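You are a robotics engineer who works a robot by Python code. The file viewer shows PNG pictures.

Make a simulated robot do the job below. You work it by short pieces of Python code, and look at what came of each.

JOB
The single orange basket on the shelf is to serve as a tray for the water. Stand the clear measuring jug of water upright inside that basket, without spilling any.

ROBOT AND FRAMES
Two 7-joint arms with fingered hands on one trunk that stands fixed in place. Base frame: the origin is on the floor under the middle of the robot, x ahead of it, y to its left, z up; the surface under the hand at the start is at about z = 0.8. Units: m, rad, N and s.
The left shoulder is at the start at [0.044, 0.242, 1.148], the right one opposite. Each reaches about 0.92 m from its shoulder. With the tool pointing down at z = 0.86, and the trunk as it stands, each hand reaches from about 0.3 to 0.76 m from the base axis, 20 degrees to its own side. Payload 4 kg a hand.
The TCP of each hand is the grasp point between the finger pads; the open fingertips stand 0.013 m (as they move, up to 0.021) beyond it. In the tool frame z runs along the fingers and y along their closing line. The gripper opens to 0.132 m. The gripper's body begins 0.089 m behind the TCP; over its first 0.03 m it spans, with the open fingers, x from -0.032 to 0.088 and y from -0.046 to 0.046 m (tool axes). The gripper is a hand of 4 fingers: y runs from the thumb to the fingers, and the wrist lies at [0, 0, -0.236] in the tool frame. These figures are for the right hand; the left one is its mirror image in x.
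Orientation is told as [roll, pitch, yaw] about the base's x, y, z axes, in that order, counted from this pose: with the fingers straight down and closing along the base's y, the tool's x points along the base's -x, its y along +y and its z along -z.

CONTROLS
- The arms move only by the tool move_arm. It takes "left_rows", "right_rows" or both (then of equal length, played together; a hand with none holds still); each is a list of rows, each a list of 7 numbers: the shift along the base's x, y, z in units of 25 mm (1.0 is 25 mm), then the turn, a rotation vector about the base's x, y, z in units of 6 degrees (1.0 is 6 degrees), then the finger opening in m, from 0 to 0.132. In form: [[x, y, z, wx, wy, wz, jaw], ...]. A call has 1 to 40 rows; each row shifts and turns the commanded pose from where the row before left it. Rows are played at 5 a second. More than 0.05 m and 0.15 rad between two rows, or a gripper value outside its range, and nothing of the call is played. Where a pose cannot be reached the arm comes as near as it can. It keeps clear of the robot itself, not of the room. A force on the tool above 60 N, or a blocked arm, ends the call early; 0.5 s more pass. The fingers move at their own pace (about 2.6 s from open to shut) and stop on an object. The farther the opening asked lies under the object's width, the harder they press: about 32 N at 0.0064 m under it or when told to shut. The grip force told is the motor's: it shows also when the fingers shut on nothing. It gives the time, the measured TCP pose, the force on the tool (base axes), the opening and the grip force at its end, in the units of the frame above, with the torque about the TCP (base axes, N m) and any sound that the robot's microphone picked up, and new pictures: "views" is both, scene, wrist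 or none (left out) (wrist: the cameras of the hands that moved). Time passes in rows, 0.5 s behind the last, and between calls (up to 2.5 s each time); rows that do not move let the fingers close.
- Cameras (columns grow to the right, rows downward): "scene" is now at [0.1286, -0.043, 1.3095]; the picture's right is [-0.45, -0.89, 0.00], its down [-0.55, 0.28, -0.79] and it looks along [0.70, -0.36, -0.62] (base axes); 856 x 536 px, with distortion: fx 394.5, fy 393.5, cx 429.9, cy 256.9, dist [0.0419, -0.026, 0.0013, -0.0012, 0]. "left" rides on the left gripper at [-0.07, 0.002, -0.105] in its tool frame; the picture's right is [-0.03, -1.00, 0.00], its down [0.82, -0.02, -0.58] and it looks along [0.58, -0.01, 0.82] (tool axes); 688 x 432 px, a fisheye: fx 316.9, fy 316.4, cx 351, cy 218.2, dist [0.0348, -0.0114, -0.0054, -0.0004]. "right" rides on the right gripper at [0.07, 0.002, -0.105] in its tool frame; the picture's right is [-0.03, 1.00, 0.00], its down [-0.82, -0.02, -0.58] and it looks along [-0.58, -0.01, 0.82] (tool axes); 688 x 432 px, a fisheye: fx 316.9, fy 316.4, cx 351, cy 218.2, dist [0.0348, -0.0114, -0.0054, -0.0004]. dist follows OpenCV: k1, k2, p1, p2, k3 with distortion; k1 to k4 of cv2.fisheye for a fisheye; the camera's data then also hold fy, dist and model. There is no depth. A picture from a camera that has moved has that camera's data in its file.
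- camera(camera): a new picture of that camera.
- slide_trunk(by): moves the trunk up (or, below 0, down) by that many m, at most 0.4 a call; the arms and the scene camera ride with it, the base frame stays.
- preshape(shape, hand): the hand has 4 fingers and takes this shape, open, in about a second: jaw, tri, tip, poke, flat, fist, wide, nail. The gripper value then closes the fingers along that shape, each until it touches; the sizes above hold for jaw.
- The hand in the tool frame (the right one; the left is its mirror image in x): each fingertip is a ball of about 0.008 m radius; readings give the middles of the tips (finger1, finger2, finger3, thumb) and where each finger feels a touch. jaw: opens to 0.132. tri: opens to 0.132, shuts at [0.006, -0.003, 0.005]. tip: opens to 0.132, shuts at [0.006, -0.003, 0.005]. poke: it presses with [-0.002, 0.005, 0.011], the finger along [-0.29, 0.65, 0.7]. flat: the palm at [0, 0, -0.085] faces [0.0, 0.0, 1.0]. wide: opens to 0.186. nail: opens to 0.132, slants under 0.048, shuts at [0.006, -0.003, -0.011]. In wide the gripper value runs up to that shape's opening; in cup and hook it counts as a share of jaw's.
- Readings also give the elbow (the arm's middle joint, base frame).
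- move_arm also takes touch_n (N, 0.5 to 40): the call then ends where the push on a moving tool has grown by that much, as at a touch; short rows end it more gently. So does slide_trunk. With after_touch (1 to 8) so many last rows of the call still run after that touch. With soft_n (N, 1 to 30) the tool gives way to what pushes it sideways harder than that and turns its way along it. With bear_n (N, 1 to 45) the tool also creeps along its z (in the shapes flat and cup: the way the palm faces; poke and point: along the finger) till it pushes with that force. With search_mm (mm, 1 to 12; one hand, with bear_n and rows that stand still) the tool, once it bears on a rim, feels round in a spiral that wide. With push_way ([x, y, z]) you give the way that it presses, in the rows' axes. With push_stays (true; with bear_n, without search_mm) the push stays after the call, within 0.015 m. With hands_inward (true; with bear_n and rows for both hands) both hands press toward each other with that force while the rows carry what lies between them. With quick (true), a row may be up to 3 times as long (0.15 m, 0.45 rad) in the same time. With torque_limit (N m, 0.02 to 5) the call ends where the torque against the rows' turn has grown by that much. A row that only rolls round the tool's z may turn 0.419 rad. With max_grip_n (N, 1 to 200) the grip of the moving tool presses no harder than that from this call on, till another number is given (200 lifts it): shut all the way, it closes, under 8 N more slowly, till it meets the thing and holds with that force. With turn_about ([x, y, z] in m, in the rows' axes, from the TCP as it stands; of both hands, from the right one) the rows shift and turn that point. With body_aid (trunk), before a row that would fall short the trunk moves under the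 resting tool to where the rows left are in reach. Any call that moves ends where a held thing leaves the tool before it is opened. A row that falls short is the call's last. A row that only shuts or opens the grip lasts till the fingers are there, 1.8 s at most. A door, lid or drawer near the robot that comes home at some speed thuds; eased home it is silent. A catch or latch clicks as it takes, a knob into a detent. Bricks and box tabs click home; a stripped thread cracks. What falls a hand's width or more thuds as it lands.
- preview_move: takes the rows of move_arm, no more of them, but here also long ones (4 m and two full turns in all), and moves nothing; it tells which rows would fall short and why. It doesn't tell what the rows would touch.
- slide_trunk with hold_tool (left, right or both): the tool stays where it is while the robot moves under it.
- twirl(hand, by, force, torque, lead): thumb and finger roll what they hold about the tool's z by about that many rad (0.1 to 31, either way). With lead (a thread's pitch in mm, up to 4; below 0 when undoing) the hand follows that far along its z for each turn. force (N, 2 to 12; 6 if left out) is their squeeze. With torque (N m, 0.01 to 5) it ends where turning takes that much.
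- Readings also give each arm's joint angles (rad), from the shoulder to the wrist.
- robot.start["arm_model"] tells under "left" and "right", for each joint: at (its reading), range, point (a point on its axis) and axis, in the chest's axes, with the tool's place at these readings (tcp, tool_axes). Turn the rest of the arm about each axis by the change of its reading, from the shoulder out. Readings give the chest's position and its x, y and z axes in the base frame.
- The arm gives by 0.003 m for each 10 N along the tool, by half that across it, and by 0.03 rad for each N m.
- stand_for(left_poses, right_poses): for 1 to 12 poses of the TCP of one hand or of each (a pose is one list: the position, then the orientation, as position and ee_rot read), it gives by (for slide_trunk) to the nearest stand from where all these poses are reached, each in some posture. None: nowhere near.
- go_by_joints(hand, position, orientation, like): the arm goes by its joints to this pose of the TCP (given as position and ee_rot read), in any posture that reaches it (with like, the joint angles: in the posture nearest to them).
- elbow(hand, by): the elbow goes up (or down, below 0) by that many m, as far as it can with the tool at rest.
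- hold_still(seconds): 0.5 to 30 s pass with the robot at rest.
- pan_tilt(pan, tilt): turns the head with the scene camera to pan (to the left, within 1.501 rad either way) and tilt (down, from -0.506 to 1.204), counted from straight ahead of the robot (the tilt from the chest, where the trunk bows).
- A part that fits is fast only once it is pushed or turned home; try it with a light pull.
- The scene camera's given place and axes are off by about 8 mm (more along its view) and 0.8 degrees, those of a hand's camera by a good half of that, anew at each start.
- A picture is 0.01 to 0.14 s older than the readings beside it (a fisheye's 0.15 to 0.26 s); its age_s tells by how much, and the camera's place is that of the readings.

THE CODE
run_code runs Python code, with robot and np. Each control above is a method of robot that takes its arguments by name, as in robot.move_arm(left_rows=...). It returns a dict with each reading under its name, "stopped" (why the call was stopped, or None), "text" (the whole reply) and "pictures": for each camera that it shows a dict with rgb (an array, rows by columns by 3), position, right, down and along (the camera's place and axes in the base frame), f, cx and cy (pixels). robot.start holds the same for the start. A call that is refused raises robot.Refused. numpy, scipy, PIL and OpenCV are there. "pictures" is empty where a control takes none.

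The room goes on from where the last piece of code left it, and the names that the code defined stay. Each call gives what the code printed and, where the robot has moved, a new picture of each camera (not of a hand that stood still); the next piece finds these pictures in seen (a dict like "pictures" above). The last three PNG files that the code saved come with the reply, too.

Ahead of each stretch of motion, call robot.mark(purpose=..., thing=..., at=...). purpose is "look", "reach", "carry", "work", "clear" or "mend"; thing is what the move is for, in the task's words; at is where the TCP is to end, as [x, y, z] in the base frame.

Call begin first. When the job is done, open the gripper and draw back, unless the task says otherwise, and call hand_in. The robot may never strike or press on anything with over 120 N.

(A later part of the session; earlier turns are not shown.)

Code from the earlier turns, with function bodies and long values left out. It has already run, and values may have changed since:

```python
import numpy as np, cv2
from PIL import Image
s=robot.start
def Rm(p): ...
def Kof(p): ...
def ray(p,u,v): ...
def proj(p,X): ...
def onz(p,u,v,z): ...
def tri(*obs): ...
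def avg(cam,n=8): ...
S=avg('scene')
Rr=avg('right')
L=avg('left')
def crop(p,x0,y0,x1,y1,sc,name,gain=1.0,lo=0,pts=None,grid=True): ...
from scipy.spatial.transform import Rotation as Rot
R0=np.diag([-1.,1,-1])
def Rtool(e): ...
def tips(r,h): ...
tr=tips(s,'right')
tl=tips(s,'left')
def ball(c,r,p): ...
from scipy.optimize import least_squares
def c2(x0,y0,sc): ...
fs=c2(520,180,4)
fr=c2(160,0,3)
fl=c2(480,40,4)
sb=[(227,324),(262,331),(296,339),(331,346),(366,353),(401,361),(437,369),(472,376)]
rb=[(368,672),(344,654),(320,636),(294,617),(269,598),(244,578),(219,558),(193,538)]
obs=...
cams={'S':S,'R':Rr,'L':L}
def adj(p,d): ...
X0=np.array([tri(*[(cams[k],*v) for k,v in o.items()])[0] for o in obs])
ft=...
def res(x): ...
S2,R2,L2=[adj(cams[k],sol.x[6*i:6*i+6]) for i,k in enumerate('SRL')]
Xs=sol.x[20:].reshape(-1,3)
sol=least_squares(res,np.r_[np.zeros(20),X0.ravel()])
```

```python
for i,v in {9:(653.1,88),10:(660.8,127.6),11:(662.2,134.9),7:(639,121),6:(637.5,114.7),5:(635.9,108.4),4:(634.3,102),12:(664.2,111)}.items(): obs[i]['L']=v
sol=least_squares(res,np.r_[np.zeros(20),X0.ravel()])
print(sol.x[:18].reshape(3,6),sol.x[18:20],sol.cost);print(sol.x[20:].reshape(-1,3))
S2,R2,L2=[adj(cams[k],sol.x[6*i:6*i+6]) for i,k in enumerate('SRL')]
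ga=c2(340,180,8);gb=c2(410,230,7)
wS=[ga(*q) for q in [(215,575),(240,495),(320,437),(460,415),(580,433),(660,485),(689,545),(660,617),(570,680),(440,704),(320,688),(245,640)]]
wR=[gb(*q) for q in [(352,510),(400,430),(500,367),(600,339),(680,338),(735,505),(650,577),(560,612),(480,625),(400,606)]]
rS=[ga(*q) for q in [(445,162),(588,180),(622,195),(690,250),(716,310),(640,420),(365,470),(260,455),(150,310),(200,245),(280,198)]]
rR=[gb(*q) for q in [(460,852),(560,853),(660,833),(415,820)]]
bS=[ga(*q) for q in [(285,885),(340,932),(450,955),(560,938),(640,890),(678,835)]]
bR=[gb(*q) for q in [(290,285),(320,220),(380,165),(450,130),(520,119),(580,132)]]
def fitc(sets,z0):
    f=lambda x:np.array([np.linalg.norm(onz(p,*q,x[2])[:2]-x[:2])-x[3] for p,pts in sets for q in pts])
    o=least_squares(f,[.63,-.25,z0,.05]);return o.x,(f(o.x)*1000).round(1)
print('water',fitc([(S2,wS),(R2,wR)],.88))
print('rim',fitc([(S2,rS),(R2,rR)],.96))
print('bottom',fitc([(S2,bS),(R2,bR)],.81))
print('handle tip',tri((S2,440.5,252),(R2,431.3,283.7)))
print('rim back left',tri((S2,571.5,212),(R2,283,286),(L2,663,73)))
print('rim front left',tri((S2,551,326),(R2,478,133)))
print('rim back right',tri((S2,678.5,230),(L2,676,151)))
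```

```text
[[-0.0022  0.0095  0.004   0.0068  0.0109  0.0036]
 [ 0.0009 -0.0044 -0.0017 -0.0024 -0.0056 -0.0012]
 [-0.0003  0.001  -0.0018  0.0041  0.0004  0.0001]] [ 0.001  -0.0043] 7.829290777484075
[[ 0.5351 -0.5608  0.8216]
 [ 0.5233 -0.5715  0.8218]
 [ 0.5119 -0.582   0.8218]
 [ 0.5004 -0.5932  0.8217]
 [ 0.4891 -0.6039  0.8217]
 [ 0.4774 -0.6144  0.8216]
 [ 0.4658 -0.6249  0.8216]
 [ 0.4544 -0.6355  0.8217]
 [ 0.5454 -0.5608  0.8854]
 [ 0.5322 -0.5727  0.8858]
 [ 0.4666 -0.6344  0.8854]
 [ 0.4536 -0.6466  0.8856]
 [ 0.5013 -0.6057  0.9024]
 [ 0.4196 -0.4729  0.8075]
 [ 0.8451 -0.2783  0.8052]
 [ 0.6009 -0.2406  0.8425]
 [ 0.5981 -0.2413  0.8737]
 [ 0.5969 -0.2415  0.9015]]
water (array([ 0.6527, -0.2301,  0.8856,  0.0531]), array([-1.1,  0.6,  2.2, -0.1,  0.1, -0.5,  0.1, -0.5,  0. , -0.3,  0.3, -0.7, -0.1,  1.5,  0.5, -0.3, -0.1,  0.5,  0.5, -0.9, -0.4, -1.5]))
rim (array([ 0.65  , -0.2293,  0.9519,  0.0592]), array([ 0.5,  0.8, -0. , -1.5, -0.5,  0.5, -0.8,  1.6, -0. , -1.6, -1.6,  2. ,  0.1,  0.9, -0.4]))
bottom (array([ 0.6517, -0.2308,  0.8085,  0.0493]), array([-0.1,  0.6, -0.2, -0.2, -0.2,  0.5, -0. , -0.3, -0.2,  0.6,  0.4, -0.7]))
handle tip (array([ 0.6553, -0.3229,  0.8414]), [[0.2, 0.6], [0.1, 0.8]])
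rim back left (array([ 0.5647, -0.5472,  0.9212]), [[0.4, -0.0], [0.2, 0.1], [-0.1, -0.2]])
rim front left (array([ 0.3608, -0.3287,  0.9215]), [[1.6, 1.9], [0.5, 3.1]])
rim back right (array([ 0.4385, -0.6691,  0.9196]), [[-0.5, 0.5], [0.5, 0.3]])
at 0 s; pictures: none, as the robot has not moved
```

```python
def onx(p,u,v,x):
    d=ray(p,u,v); return p['position']+d*(x-p['position'][0])/d[0]
# rectified y-z view of the left hand's near fingers
ys=np.linspace(0.11,-0.11,1100); zs=np.linspace(0.12,-0.03,750)
Y,Z=np.meshgrid(ys,zs); lp=np.array(s['left_position'])
W=np.stack([np.full(Y.size,lp[0]-0.018),lp[1]+Y.ravel(),lp[2]+Z.ravel()],1)
uv=proj(S2,W).astype(np.float32)
im=cv2.remap(S['rgb'].astype(np.float32),uv[:,0].reshape(Y.shape),uv[:,1].reshape(Y.shape),cv2.INTER_CUBIC)
im=np.clip(im*1.8,0,255).astype(np.uint8).copy()
for y in np.arange(-.1,.101,.01):
    X=int((0.11-y)/.22*1099);cv2.line(im,(X,0),(X,749),(255,255,0),1);cv2.putText(im,'%d'%round(y*1000),(X+2,740),0,.4,(255,0,0),1)
for z in np.arange(-.02,.121,.01):
    Yy=int((0.12-z)/.15*749);cv2.line(im,(0,Yy),(1099,Yy),(255,255,0),1);cv2.putText(im,'%d'%round(z*1000),(2,Yy-2),0,.4,(255,0,0),1)
Image.fromarray(im).save('a.png')
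def top(p,z,name,x0=0.15,x1=0.85,y0=-0.8,y1=-0.1,n=1000,gain=1.6):
    xs=np.linspace(x1,x0,n);ys=np.linspace(y1,y0,n);Y,X=np.meshgrid(ys,xs)
    uv=proj(p,np.stack([X.ravel(),Y.ravel(),np.full(X.size,z)],1)).astype(np.float32)
    im=cv2.remap(p['rgb'].astype(np.float32),uv[:,0].reshape(X.shape),uv[:,1].reshape(X.shape),cv2.INTER_CUBIC)
    im=np.clip(im*gain,0,255).astype(np.uint8).copy()
    for x in np.arange(np.ceil(x0*20)/20,x1,.05):
        r=int((x1-x)/(x1-x0)*(n-1));cv2.line(im,(0,r),(n,r),(0,255,255),1);cv2.putText(im,'%.2f'%x,(2,r-2),0,.4,(255,255,255),1)
    for y in np.arange(np.ceil(y0*20)/20,y1,.05):
        c=int((y1-y)/(y1-y0)*(n-1));cv2.line(im,(c,0),(c,n),(0,255,255),1);cv2.putText(im,'%.2f'%y,(c+2,12),0,.4,(255,255,255),1)
    Image.fromarray(im).save(name)
top(S2,0.921,'b.png');top(R2,0.8075,'c.png')
```

```text
at 0 s; pictures: a.png, b.png, c.png
```

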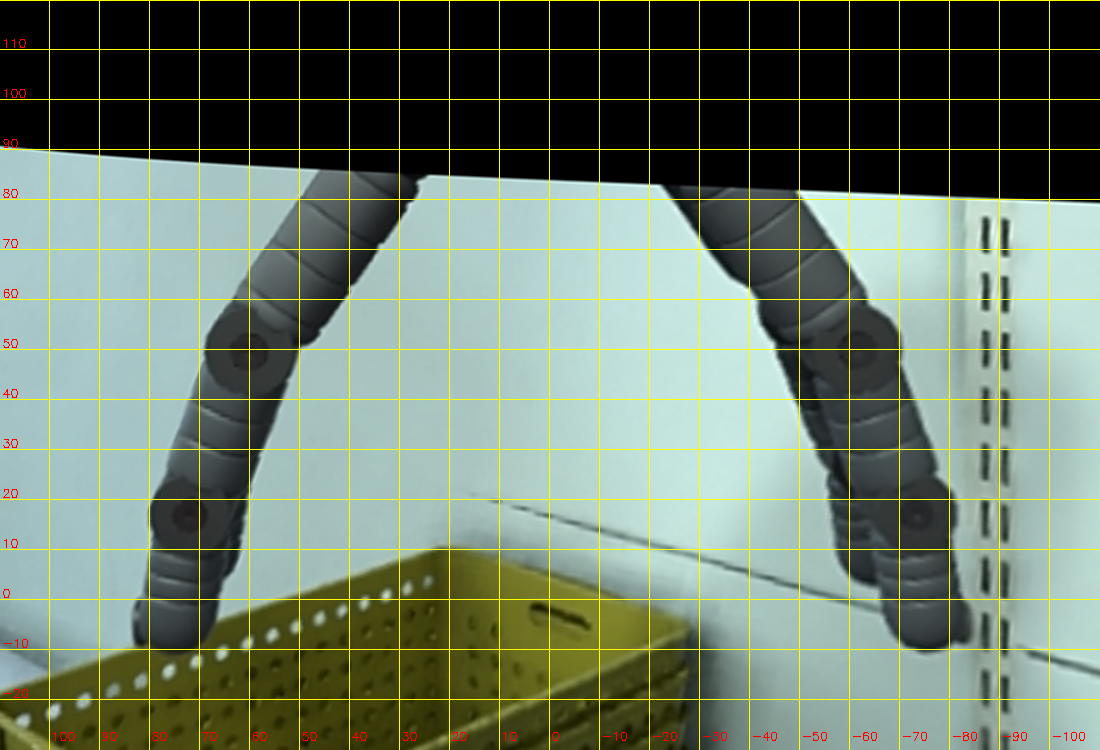

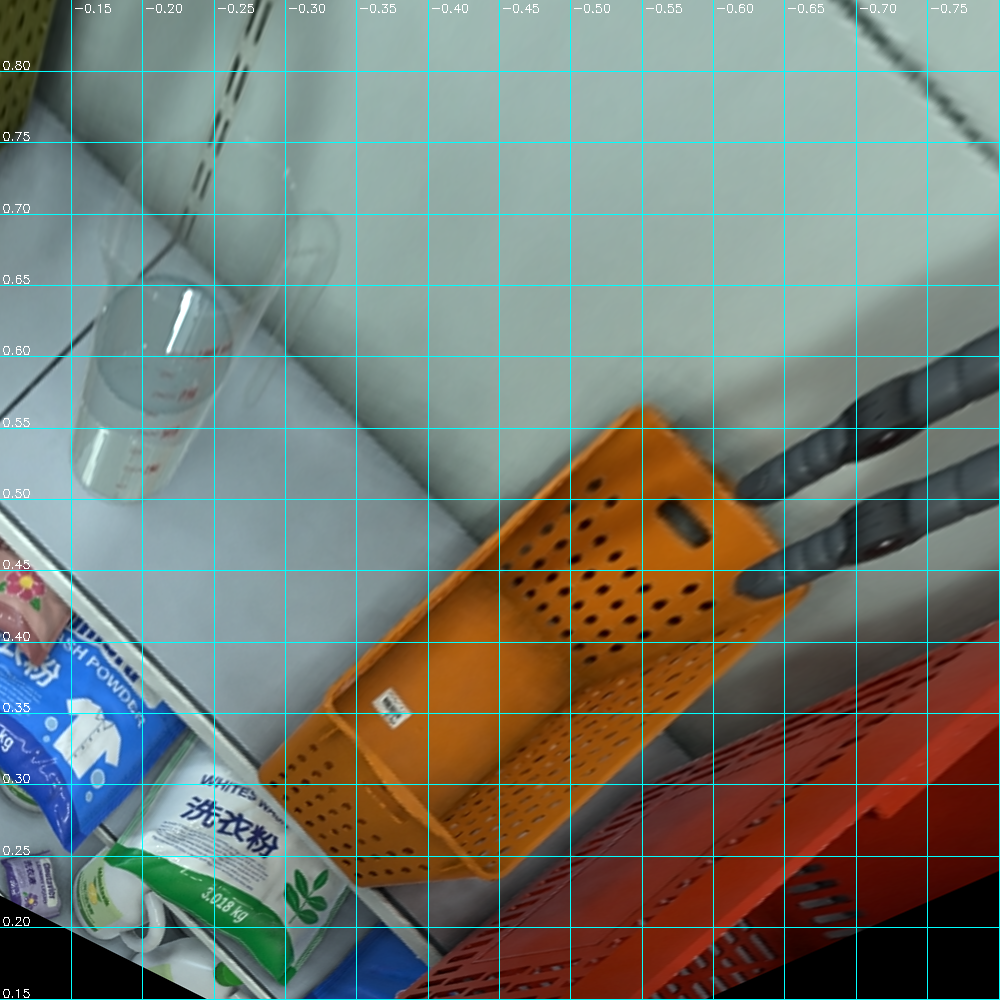

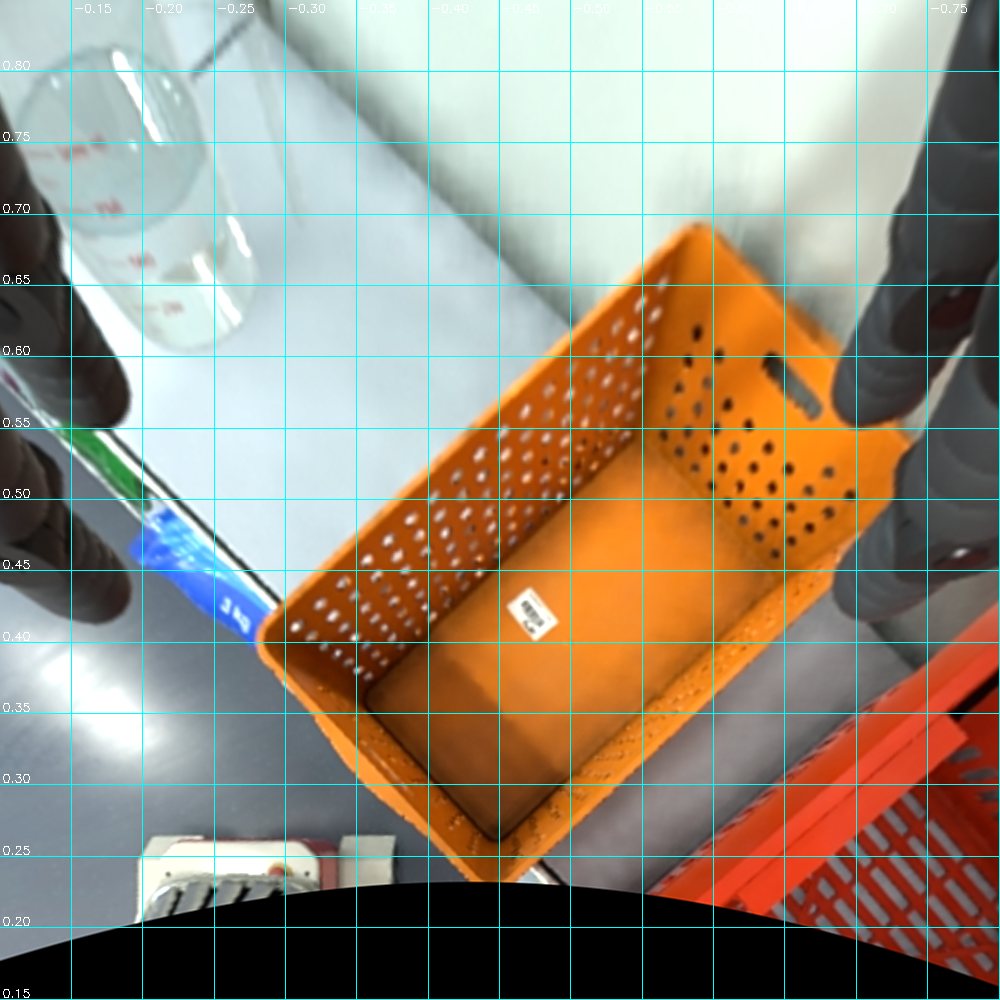

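```python
def mount(p0,p1):
    A=Rm(p0);return (A@(p1['position']-p0['position']), Rm(p1)@np.linalg.inv(A))
MS=mount(S,S2);MR=mount(Rr,R2)
def fix(p,M):
    q=dict(p);A=Rm(p);q['position']=p['position']+A.T@M[0];B=M[1]@A
    q['right'],q['down'],q['along']=B;return q
robot.mark(purpose='look',thing='room above the jug and the orange basket',at=list(s['right_position']))
r=robot.pan_tilt(pan=-0.68,tilt=0.36);print(r['text'])
S3=fix(avg('scene'),MS)
J=np.array([0.6515,-0.230])
def circ(c,z,r,n=36): return np.array([[c[0]+r*np.cos(t),c[1]+r*np.sin(t),z] for t in np.linspace(0,2*np.pi,n,endpoint=False)])
jug=np.vstack([circ(J,.952,.059),circ(J,.8856,.053),circ(J,.8085,.0493)])
u=proj(S3,[[*J,.88]])[0].astype(int);print(u)
crop(S3,u[0]-65,u[1]-65,u[0]+65,u[1]+65,8,'a.png',3,50,pts=jug)
```

```text
t: 1.2
left_position: [0.4673, -0.0565, 1.1969]
left_ee_rot: [0.001, 0.001, -0.001]
left_contact_force: [0.7, 0.1, 0.3]
left_wrist_torque: [0.02, 0.01, 0.01]
left_opening: 0.1318
left_grip_force: 0.0
left_shape: jaw
left_fingertips: [[-0.0177, 0.074, 0.0051], [0.0182, 0.0731, 0.0046], [0.0184, -0.0739, 0.0055], [-0.018, -0.0742, 0.0055]]
left_joint angles: [2.046, 0.019, -1.232, 1.22, -1.299, 2.011, -0.243]
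left_elbow: [0.37, 0.219, 1.2919]
right_position: [0.325, -0.4451, 1.0965]
right_ee_rot: [0.0, 0.001, 0.003]
right_contact_force: [0.2, 0.1, 0.3]
right_wrist_torque: [-0.01, -0.01, 0.02]
right_opening: 0.132
right_grip_force: 0.0
right_shape: jaw
right_fingertips: [[0.0184, 0.0736, 0.0054], [-0.0181, 0.0731, 0.0046], [-0.0184, -0.0737, 0.005], [0.0174, -0.0741, 0.0052]]
right_joint angles: [0.419, 2.162, -0.127, 2.096, -0.965, 1.496, 1.934]
right_elbow: [0.01, -0.5379, 1.3435]
trunk travel left (down, up): [-0.375, 0.38]
chest position: [0.0243, -0.0001, 1.1473]
chest axes: [[0.9958, 0.0002, -0.092], [-0.0002, 1.0, 0.0001], [0.092, 0.0, 0.9958]]
head pan, tilt: [-0.679, 0.36]
[312 402]
at 1 s; pictures: scene, a.png
```

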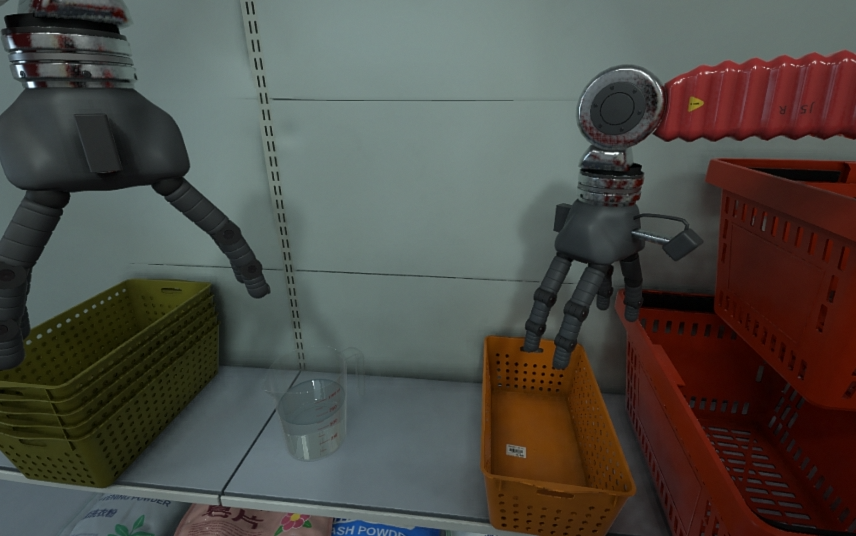

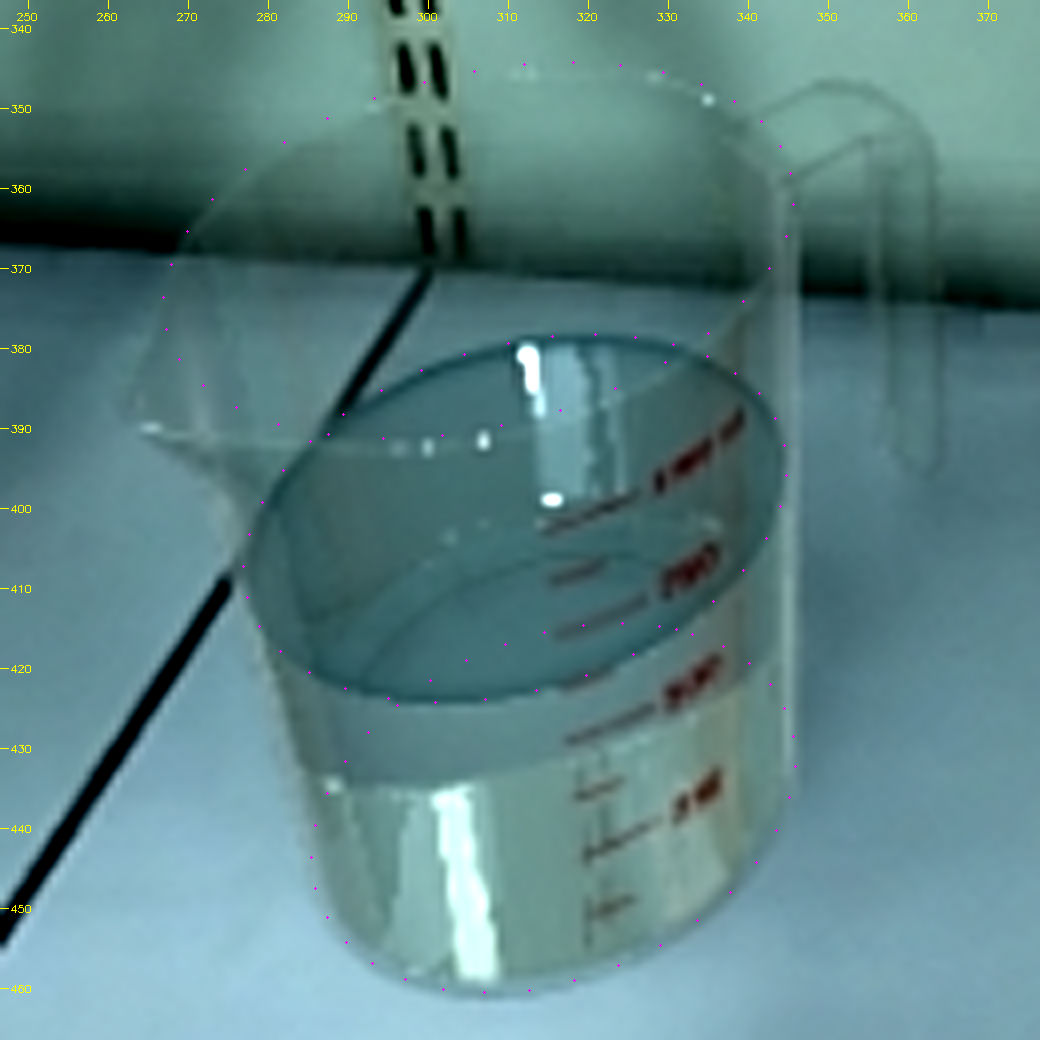

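```python
B=np.array([0.401,-0.499]);ax=np.array([np.cos(np.radians(-46.2)),np.sin(np.radians(-46.2))]);lat=np.array([-ax[1],ax[0]])
def bf(X): return np.array([(X[:2]-B)@ax,(X[:2]-B)@lat,X[2]])
print('wall',bf(np.array([0.8451,-0.2783,0.805])))
X,e=tri((S2,738,183),(R2,82,250));print('lower red corner',bf(X),e)
for a in (0.15,0.10,0.05):
    d=ray(S3,710,161);t=(a-(S3['position'][:2]-B)@ax)/(d[:2]@ax);print('upper red corner if at',a,bf(S3['position']+t*d))
for q in [(618,295),(700,460),(770,530)]: print(bf(onz(S3,*q,X[2])))
def mk(p0,R0_,wps):
    # wps: (pos, yaw_deg, jaw, n) smooth only as given
    pass
def rows_from(p0,e0,P,Y,Jaw):
    rows=[];p=np.array(p0,float);Rc=Rot.from_euler('xyz',e0)
    for q,y,j in zip(P,Y,Jaw):
        Rn=Rot.from_euler('z',y,degrees=True) if np.isscalar(y) else y
        rows.append([*((q-p)/.025),*((Rn*Rc.inv()).as_rotvec()/np.radians(6)),float(j)]);p=np.array(q);Rc=Rn
    return [[float(v) for v in r_] for r_ in rows]
P=[np.array(x) for x in [[.49,-.34,1.08],[*J,1.02],[*J,.937],[*J,1.08],[.53,-.365,1.08],[*B,1.08],[*B,.94],[*B,1.06]]]
Y=[-44,-87.6,-87.6,-87.6,-67,-46.2,-46.2,-46.2]
print(robot.preview_move(right_rows=rows_from(r['right_position'],r['right_ee_rot'],P,Y,[.132]*8))['text'])
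```

```text
wall [0.1481 0.4733 0.805 ]
lower red corner [ 0.2017 -0.1542  1.0006] [[-1.6, -2.8], [-0.2, -4.7]]
upper red corner if at 0.15 [ 0.15   -0.2314  1.2573]
upper red corner if at 0.1 [ 0.1    -0.2058  1.2637]
upper red corner if at 0.05 [ 0.05   -0.1803  1.27  ]
[ 0.2006 -0.1577  1.0006]
[-0.1758 -0.1257  1.0006]
[-0.2451 -0.1504  1.0006]
right hand would fall short: row 2, 3, 4, 5 (row 2: joint 2, 7 at its end (1 is at the shoulder); short by 0.142 m and 0.524 rad; another posture of the arm reaches the last pose; with body_aid the robot looks for a place from which the rows are in reach)
right fingertips at the last pose, as now bent (base frame): [[0.441, -0.435, 1.057], [0.466, -0.461, 1.057], [0.359, -0.564, 1.057], [0.334, -0.538, 1.057]]
at 1 s; pictures: scene
```

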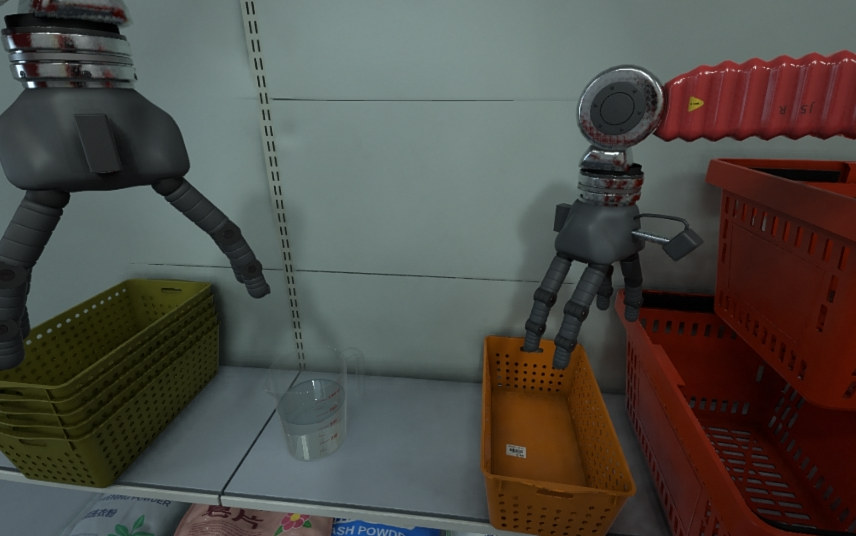

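```python
crop(S3,600,120,856,536,2.5 if False else 3,'a.png',2.2)
crop(L2,500,160,688,432,4,'b.png',2.2)
crop(R2,0,0,280,280,3,'c.png',1.8)
Y=[46,92.4,92.4,92.4,113,133.8,133.8,133.8]
print(robot.preview_move(right_rows=rows_from(r['right_position'],r['right_ee_rot'],P,Y,[.132]*8)))
```

```text
{'stopped': None, 'text': 'right hand would fall short: row 2, 3, 4 (row 2: joint 1, 2 at its end (1 is at the shoulder); short by 0.032 m and 0.122 rad; another posture of the arm reaches the last pose; with body_aid the robot looks for a place from which the rows are in reach)\nright fingertips at the last pose, as now bent (base frame): [[0.359, -0.564, 1.057], [0.334, -0.538, 1.057], [0.441, -0.435, 1.057], [0.466, -0.461, 1.057]]', 'right hand would fall short': 'row 2, 3, 4 (row 2: joint 1, 2 at its end (1 is at the shoulder); short by 0.032 m and 0.122 rad; another posture of the arm reaches the last pose; with body_aid the robot looks for a place from which the rows are in reach)', 'right fingertips at the last pose, as now bent (base frame)': [[0.359, -0.564, 1.057], [0.334, -0.538, 1.057], [0.441, -0.435, 1.057], [0.466, -0.461, 1.057]], 'pictures': {}}
at 1 s; pictures: scene, a.png, b.png, c.png
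```

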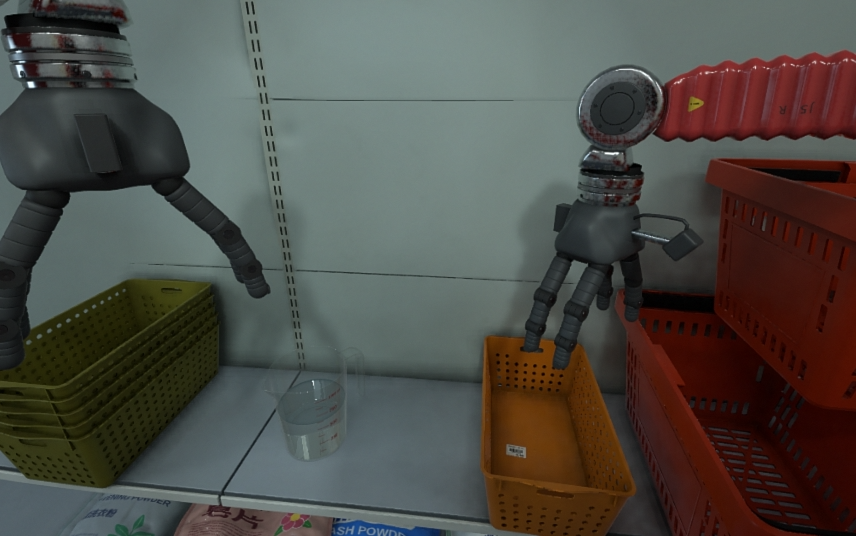

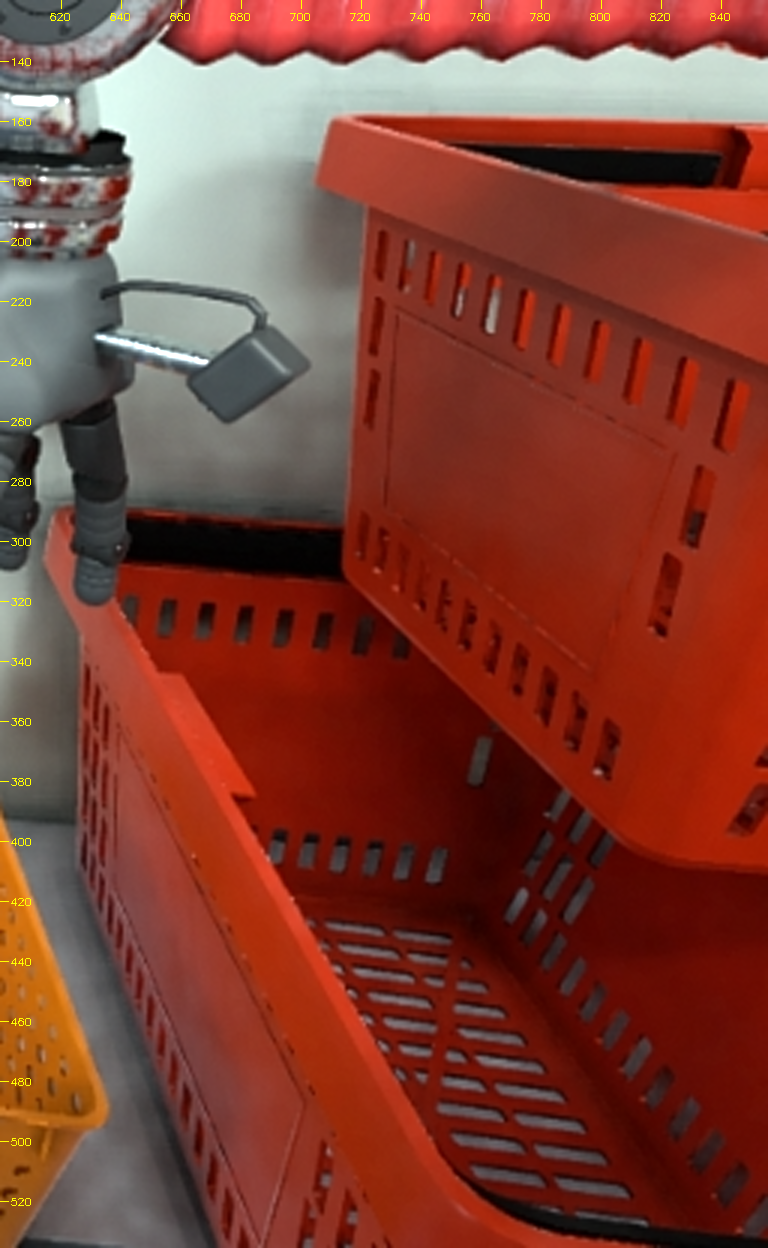

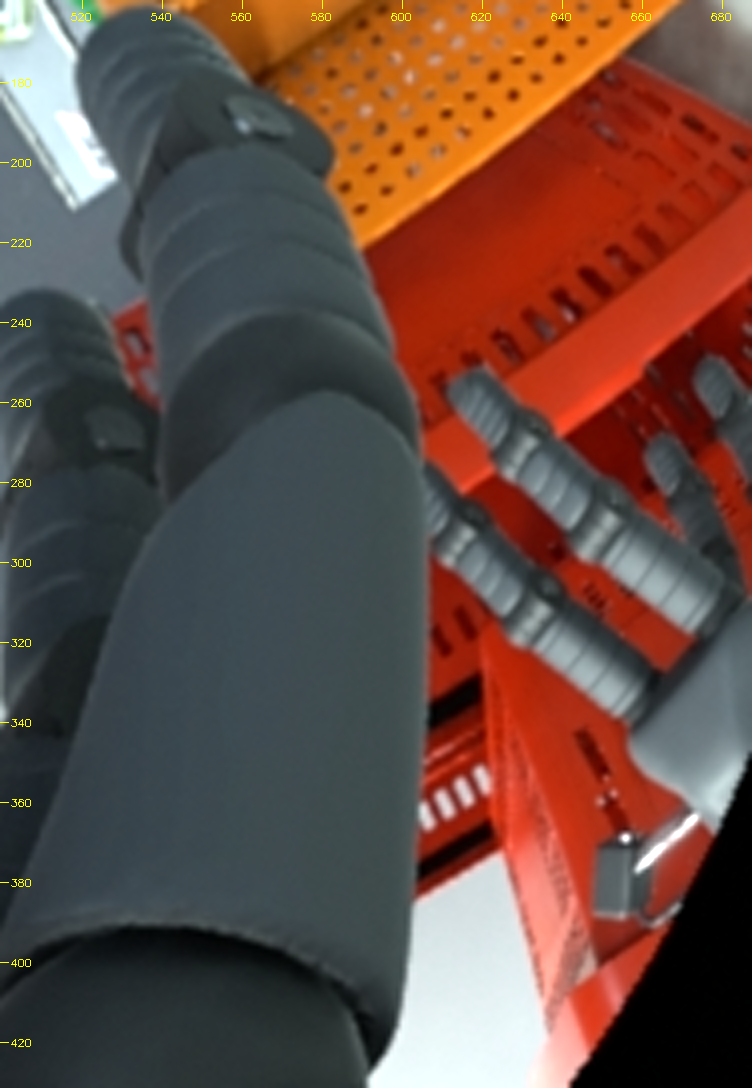

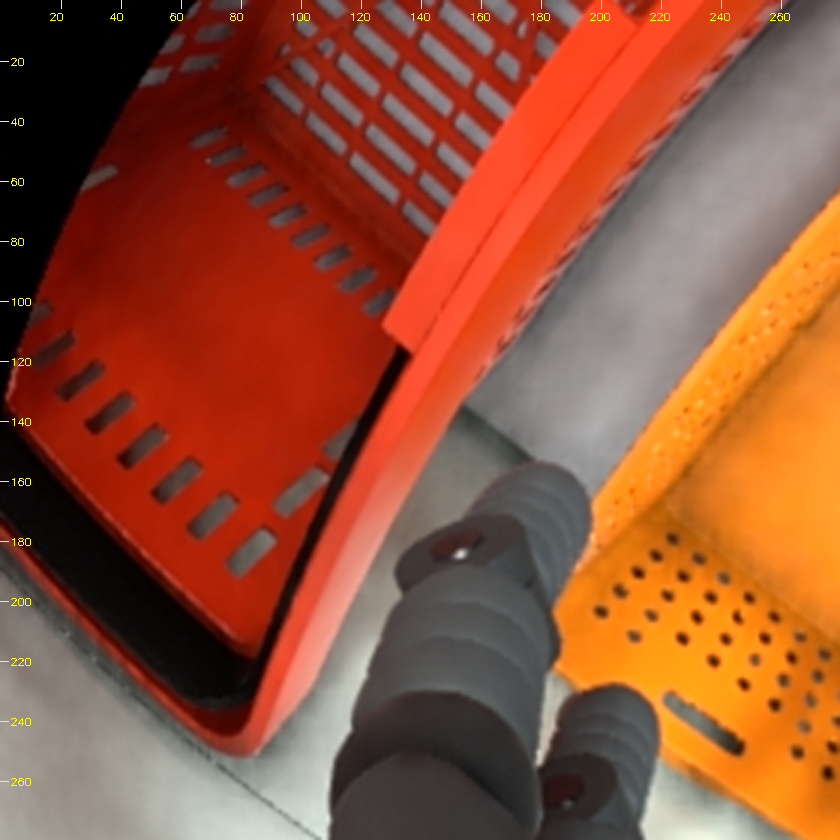

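```python
print('lower red top corner',[bf(x) for x in [tri((S2,742,174),(R2,78,246))[0]]])
for z in (1.01,1.03,1.05):
    print(z,[bf(onz(S3,*q,z)) for q in [(715,312),(814,404),(856,410)]])
X,e=tri((S3,814,404),(L2,620,317));print(bf(X),e)
for z in (1.22,1.24,1.26):
    print(z,[bf(onz(S3,*q,z)) for q in [(712,160),(856,198),(850,163)]])
AM=s['arm_model']['right']
def fk(q,cp,cA):
    T=np.eye(4);pts=[]
    for i in range(7):
        p=np.array(AM['point'][i]);a=np.array(AM['axis'][i]);a=a/np.linalg.norm(a)
        pts.append(T[:3,:3]@p+T[:3,3])
        Rj=Rot.from_rotvec(a*(q[i]-AM['at'][i])).as_matrix();M=np.eye(4);M[:3,:3]=Rj;M[:3,3]=p-Rj@p;T=T@M
    tcp=T[:3,:3]@np.array(AM['tcp'])+T[:3,3];Rt=T[:3,:3]@np.array(AM['tool_axes']).T
    C=np.array(cA).T
    return cp+C@tcp,C@Rt,[cp+C@p for p in pts]
cp0=np.array(s['chest position']);cA0=np.array(s['chest axes'])
t,Rt,pts=fk(r['right_joint angles'],cp0,cA0);print(t,Rt,np.array(pts))
lo,hi=np.array(AM['range']).T
def ik(pos,yaw,q0,cp=cp0,cA=cA0,ez=None):
    Rg=Rtool([0,0,np.radians(yaw)])
    def f(q):
        t,Rt,pts=fk(q,cp,cA)
        o=list(t-pos)+list(.3*Rot.from_matrix(Rt@Rg.T).as_rotvec())+list(1e-4*(q-q0))
        if ez is not None:o.append(.3*(pts[3][2]-ez))
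        return o
    o=least_squares(f,np.clip(q0,lo+1e-3,hi-1e-3),bounds=(lo,hi));t,Rt,pts=fk(o.x,cp,cA)
    return o.x,np.linalg.norm(t-pos),pts[3]
q0=np.array(r['right_joint angles'])
for nm,pos,yaw in [('jug',[*J,.937],92.4),('jug up',[*J,1.08],92.4),('B up',[*B,1.08],133.8),('B',[*B,.94],133.8)]:
    print(nm)
    for ez in (1.1,1.15,1.2,1.25,1.3,1.35,1.4):
        q,e,el=ik(np.array(pos),yaw,np.array([1.3,1.2,-.3,1.2,-.9,1.5,0.]),ez=ez);print('  ',ez,q.round(2),round(e,4),el.round(3),bf(el).round(3))
```

```text
lower red top corner [array([ 0.1738, -0.1483,  1.0224])]
1.01 [array([ 0.1373, -0.2917,  1.01  ]), array([-0.0835, -0.2914,  1.01  ]), array([-0.0888, -0.3335,  1.01  ])]
1.03 [array([ 0.0981, -0.2676,  1.03  ]), array([-0.1094, -0.2673,  1.03  ]), array([-0.1143, -0.3069,  1.03  ])]
1.05 [array([ 0.0589, -0.2436,  1.05  ]), array([-0.1353, -0.2433,  1.05  ]), array([-0.1399, -0.2803,  1.05  ])]
[-0.1233 -0.2544  1.0412] [[0.1, -0.3], [-0.1, -0.1]]
1.22 [array([ 0.4614, -0.394 ,  1.22  ]), array([ 0.0897, -0.3962,  1.22  ]), array([ 0.4604, -0.6685,  1.22  ])]
1.24 [array([ 0.3011, -0.3115,  1.24  ]), array([-0.0094, -0.3133,  1.24  ]), array([ 0.3002, -0.5408,  1.24  ])]
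1.26 [array([ 0.1407, -0.229 ,  1.26  ]), array([-0.1086, -0.2305,  1.26  ]), array([ 0.1401, -0.4132,  1.26  ])]
[ 0.3244 -0.4451  1.097 ] [[-1.0001 -0.0012 -0.0004]
 [-0.0012  1.      0.0014]
 [ 0.0004  0.0015 -1.0001]] [[ 0.0434 -0.1705  1.147 ]
 [ 0.0434 -0.2424  1.147 ]
 [ 0.0244 -0.3305  1.2029]
 [ 0.0101 -0.5382  1.3403]
 [ 0.1177 -0.5243  1.35  ]
 [ 0.3245 -0.4454  1.3334]
 [ 0.3244 -0.4454  1.2784]]
jug
   1.1 [ 1.48  0.47 -1.11  1.12 -1.89  1.83  0.53] 0.0 [ 0.368 -0.378  1.1  ] [-0.11  0.06  1.1 ]
   1.15 [ 1.66  0.52 -1.49  1.12 -1.61  1.65  0.56] 0.0 [ 0.366 -0.39   1.15 ] [-0.103  0.05   1.15 ]
   1.2 [ 1.85  0.5  -1.86  1.12 -1.33  1.47  0.55] 0.0 [ 0.364 -0.385  1.2  ] [-0.108  0.052  1.2  ]
   1.25 [ 2.03  0.41 -2.25  1.12 -1.02  1.28  0.47] 0.0 [ 0.361 -0.362  1.25 ] [-0.126  0.066  1.25 ]
   1.3 [ 2.15  0.29 -2.57  1.13 -0.71  1.15  0.35] 0.0011 [ 0.358 -0.329  1.286] [-0.152  0.087  1.286]
   1.35 [ 2.17  0.3  -2.57  1.16 -0.72  1.13  0.36] 0.0045 [ 0.356 -0.331  1.29 ] [-0.152  0.083  1.29 ]
   1.4 [ 2.18  0.31 -2.57  1.18 -0.73  1.12  0.38] 0.0078 [ 0.353 -0.334  1.294] [-0.152  0.08   1.294]
jug up
   1.1 [ 1.7   0.41 -1.06  1.01 -1.84  2.01  0.5 ] 0.0062 [ 0.377 -0.36   1.174] [-0.117  0.079  1.174]
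   1.15 [ 1.72  0.41 -1.09  0.98 -1.82  2.01  0.49] 0.0026 [ 0.378 -0.357  1.18 ] [-0.119  0.082  1.18 ]
   1.2 [ 1.79  0.42 -1.25  0.96 -1.69  1.95  0.5 ] 0.0 [ 0.374 -0.36   1.2  ] [-0.119  0.077  1.2  ]
   1.25 [ 1.99  0.44 -1.69  0.96 -1.34  1.75  0.49] 0.0 [ 0.36  -0.365  1.25 ] [-0.125  0.063  1.25 ]
   1.3 [ 2.18  0.37 -2.15  0.96 -0.97  1.57  0.4 ] 0.0 [ 0.346 -0.348  1.3  ] [-0.147  0.065  1.3  ]
   1.35 [ 2.32  0.25 -2.57  0.97 -0.6   1.42  0.27] 0.0009 [ 0.334 -0.312  1.339] [-0.181  0.081  1.339]
   1.4 [ 2.34  0.26 -2.57  1.01 -0.6   1.4   0.28] 0.0043 [ 0.33  -0.316  1.344] [-0.182  0.075  1.344]
B up
   1.1 [-1.15  1.7   1.7   1.81 -1.41  1.99 -0.36] 0.0023 [ 0.115 -0.589  1.176] [-0.133 -0.268  1.176]
   1.15 [-1.15  1.71  1.7   1.8  -1.41  2.   -0.36] 0.0008 [ 0.117 -0.588  1.176] [-0.132 -0.267  1.176]
   1.2 [-0.62  1.73  1.1   1.8  -1.36  1.92 -0.37] 0.0 [ 0.108 -0.587  1.2  ] [-0.139 -0.273  1.2  ]
   1.25 [-0.08  1.85  0.43  1.8  -1.24  1.75 -0.42] 0.0 [ 0.09  -0.579  1.25 ] [-0.158 -0.28   1.25 ]
   1.3 [ 0.06  2.01  0.16  1.8  -1.12  1.58 -0.49] 0.0 [ 0.079 -0.561  1.3  ] [-0.178 -0.275  1.3  ]
   1.35 [ 0.08  2.19 -0.02  1.8  -0.97  1.41 -0.59] 0.0 [ 0.077 -0.532  1.35 ] [-0.201 -0.257  1.35 ]
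   1.4 [ 0.05  2.39 -0.17  1.8  -0.78  1.25 -0.73] 0.0 [ 0.084 -0.488  1.4  ] [-0.227 -0.221  1.4  ]
B
   1.1 [ 0.48  1.41 -0.19  1.92 -1.65  1.81 -0.38] 0.0 [ 0.096 -0.59   1.1  ] [-0.145 -0.284  1.1  ]
   1.15 [ 1.69  1.53 -1.51  1.92 -1.54  1.65 -0.37] 0.0 [ 0.089 -0.594  1.15 ] [-0.147 -0.292  1.15 ]
   1.2 [-0.14  1.73  0.2   1.92 -1.44  1.49 -0.39] 0.0 [ 0.087 -0.591  1.2  ] [-0.151 -0.29   1.2  ]
   1.25 [-0.07  1.88  0.01  1.92 -1.33  1.32 -0.42] 0.0 [ 0.092 -0.579  1.25 ] [-0.157 -0.278  1.25 ]
   1.3 [-0.09  2.05 -0.1   1.92 -1.19  1.15 -0.48] 0.0 [ 0.103 -0.557  1.3  ] [-0.164 -0.255  1.3  ]
   1.35 [-0.15  2.25 -0.21  1.92 -1.01  0.96 -0.59] 0.0 [ 0.124 -0.522  1.35 ] [-0.175 -0.216  1.35 ]
   1.4 [-0.25  2.51 -0.35  1.92 -0.65  0.74 -0.85] 0.0 [ 0.164 -0.46   1.4  ] [-0.192 -0.144  1.4  ]
at 1 s; pictures: none, as the robot has not moved
```

```python
import time
yj=np.radians(92.4);yb=np.radians(133.8)
print(robot.stand_for(right_poses=[[*J,.937,0,0,yj],[*J,1.08,0,0,yj],[*B,1.08,0,0,yb],[*B,.94,0,0,yb]]))
def sf(p):
    o=robot.stand_for(right_poses=[p]);return o
t0=time.time()
for z in (1.3,1.35,1.4,1.5):
    print(z,sf([*J,z,0,0,yj])['text'],time.time()-t0)
```

```text
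{'stopped': None, 'text': 'by: 0.0', 'by': 0.0, 'pictures': {}}
1.3 by: 0.3 0.16910958290100098
1.35 by: 0.3 0.32567477226257324
1.4 by: None 0.47392821311950684
1.5 by: None 0.6630969047546387
at 1 s; pictures: scene
```

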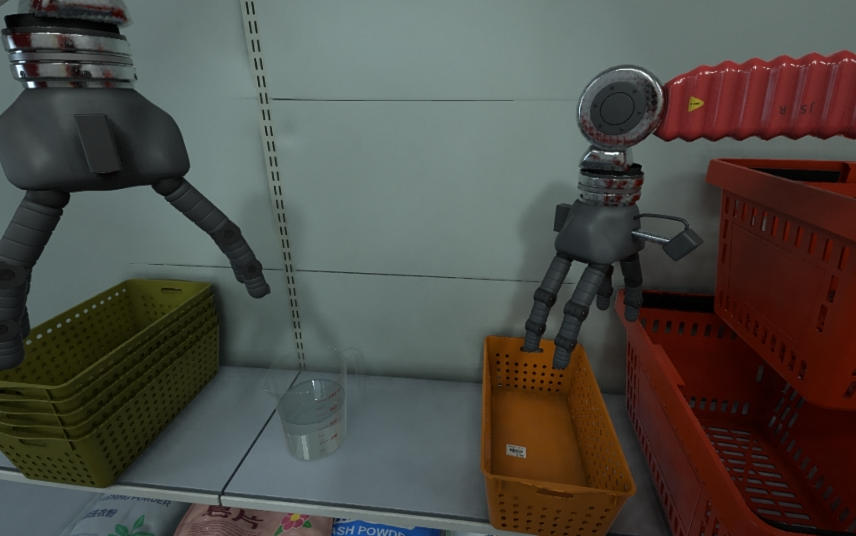

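```python
for z in (1.0,1.148,1.25,1.35,1.45,1.5):
    out=[]
    for x in np.arange(0.86,1.02,0.01):
        out.append((round(x,2),sf([float(x),-0.242,z,0,-np.pi/2+0.001,0])['by']))
    print(z,out)
for z in np.arange(1.1,1.42,.03): print(round(z,2),sf([*J,float(z),0,0,yj])['by'],robot.stand_for(right_poses=[[*J,float(z),0,0,yj],[*J,.937,0,0,yj]])['by'])
```

```text
1.0 [(np.float64(0.86), -0.2), (np.float64(0.87), -0.2), (np.float64(0.88), -0.2), (np.float64(0.89), -0.3), (np.float64(0.9), -0.3), (np.float64(0.91), -0.3), (np.float64(0.92), -0.3), (np.float64(0.93), -0.3), (np.float64(0.94), -0.3), (np.float64(0.95), -0.3), (np.float64(0.96), -0.3), (np.float64(0.97), -0.3), (np.float64(0.98), -0.3), (np.float64(0.99), -0.3), (np.float64(1.0), None), (np.float64(1.01), None), (np.float64(1.02), None)]
1.148 [(np.float64(0.86), -0.1), (np.float64(0.87), -0.1), (np.float64(0.88), -0.1), (np.float64(0.89), -0.1), (np.float64(0.9), -0.1), (np.float64(0.91), -0.1), (np.float64(0.92), -0.1), (np.float64(0.93), -0.1), (np.float64(0.94), -0.1), (np.float64(0.95), None), (np.float64(0.96), None), (np.float64(0.97), None), (np.float64(0.98), None), (np.float64(0.99), None), (np.float64(1.0), None), (np.float64(1.01), None), (np.float64(1.02), None)]
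1.25 [(np.float64(0.86), 0.0), (np.float64(0.87), 0.0), (np.float64(0.88), 0.0), (np.float64(0.89), 0.0), (np.float64(0.9), 0.0), (np.float64(0.91), 0.0), (np.float64(0.92), 0.0), (np.float64(0.93), None), (np.float64(0.94), None), (np.float64(0.95), None), (np.float64(0.96), None), (np.float64(0.97), None), (np.float64(0.98), None), (np.float64(0.99), None), (np.float64(1.0), None), (np.float64(1.01), None), (np.float64(1.02), None)]
1.35 [(np.float64(0.86), 0.1), (np.float64(0.87), 0.1), (np.float64(0.88), 0.1), (np.float64(0.89), 0.1), (np.float64(0.9), 0.1), (np.float64(0.91), None), (np.float64(0.92), None), (np.float64(0.93), None), (np.float64(0.94), None), (np.float64(0.95), None), (np.float64(0.96), None), (np.float64(0.97), None), (np.float64(0.98), None), (np.float64(0.99), None), (np.float64(1.0), None), (np.float64(1.01), None), (np.float64(1.02), None)]
1.45 [(np.float64(0.86), 0.3), (np.float64(0.87), 0.3), (np.float64(0.88), 0.3), (np.float64(0.89), 0.3), (np.float64(0.9), 0.3), (np.float64(0.91), None), (np.float64(0.92), None), (np.float64(0.93), None), (np.float64(0.94), None), (np.float64(0.95), None), (np.float64(0.96), None), (np.float64(0.97), None), (np.float64(0.98), None), (np.float64(0.99), None), (np.float64(1.0), None), (np.float64(1.01), None), (np.float64(1.02), None)]
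1.5 [(np.float64(0.86), 0.3), (np.float64(0.87), 0.3), (np.float64(0.88), 0.3), (np.float64(0.89), 0.3), (np.float64(0.9), 0.3), (np.float64(0.91), None), (np.float64(0.92), None), (np.float64(0.93), None), (np.float64(0.94), None), (np.float64(0.95), None), (np.float64(0.96), None), (np.float64(0.97), None), (np.float64(0.98), None), (np.float64(0.99), None), (np.float64(1.0), None), (np.float64(1.01), None), (np.float64(1.02), None)]
1.1 0.1 0.0
1.13 0.1 0.0
1.16 0.2 0.1
1.19 0.2 0.1
1.22 0.3 None
1.25 0.3 None
1.28 0.3 None
1.31 0.3 None
1.34 0.3 None
1.37 None None
1.4 None None
at 1 s; pictures: scene
```

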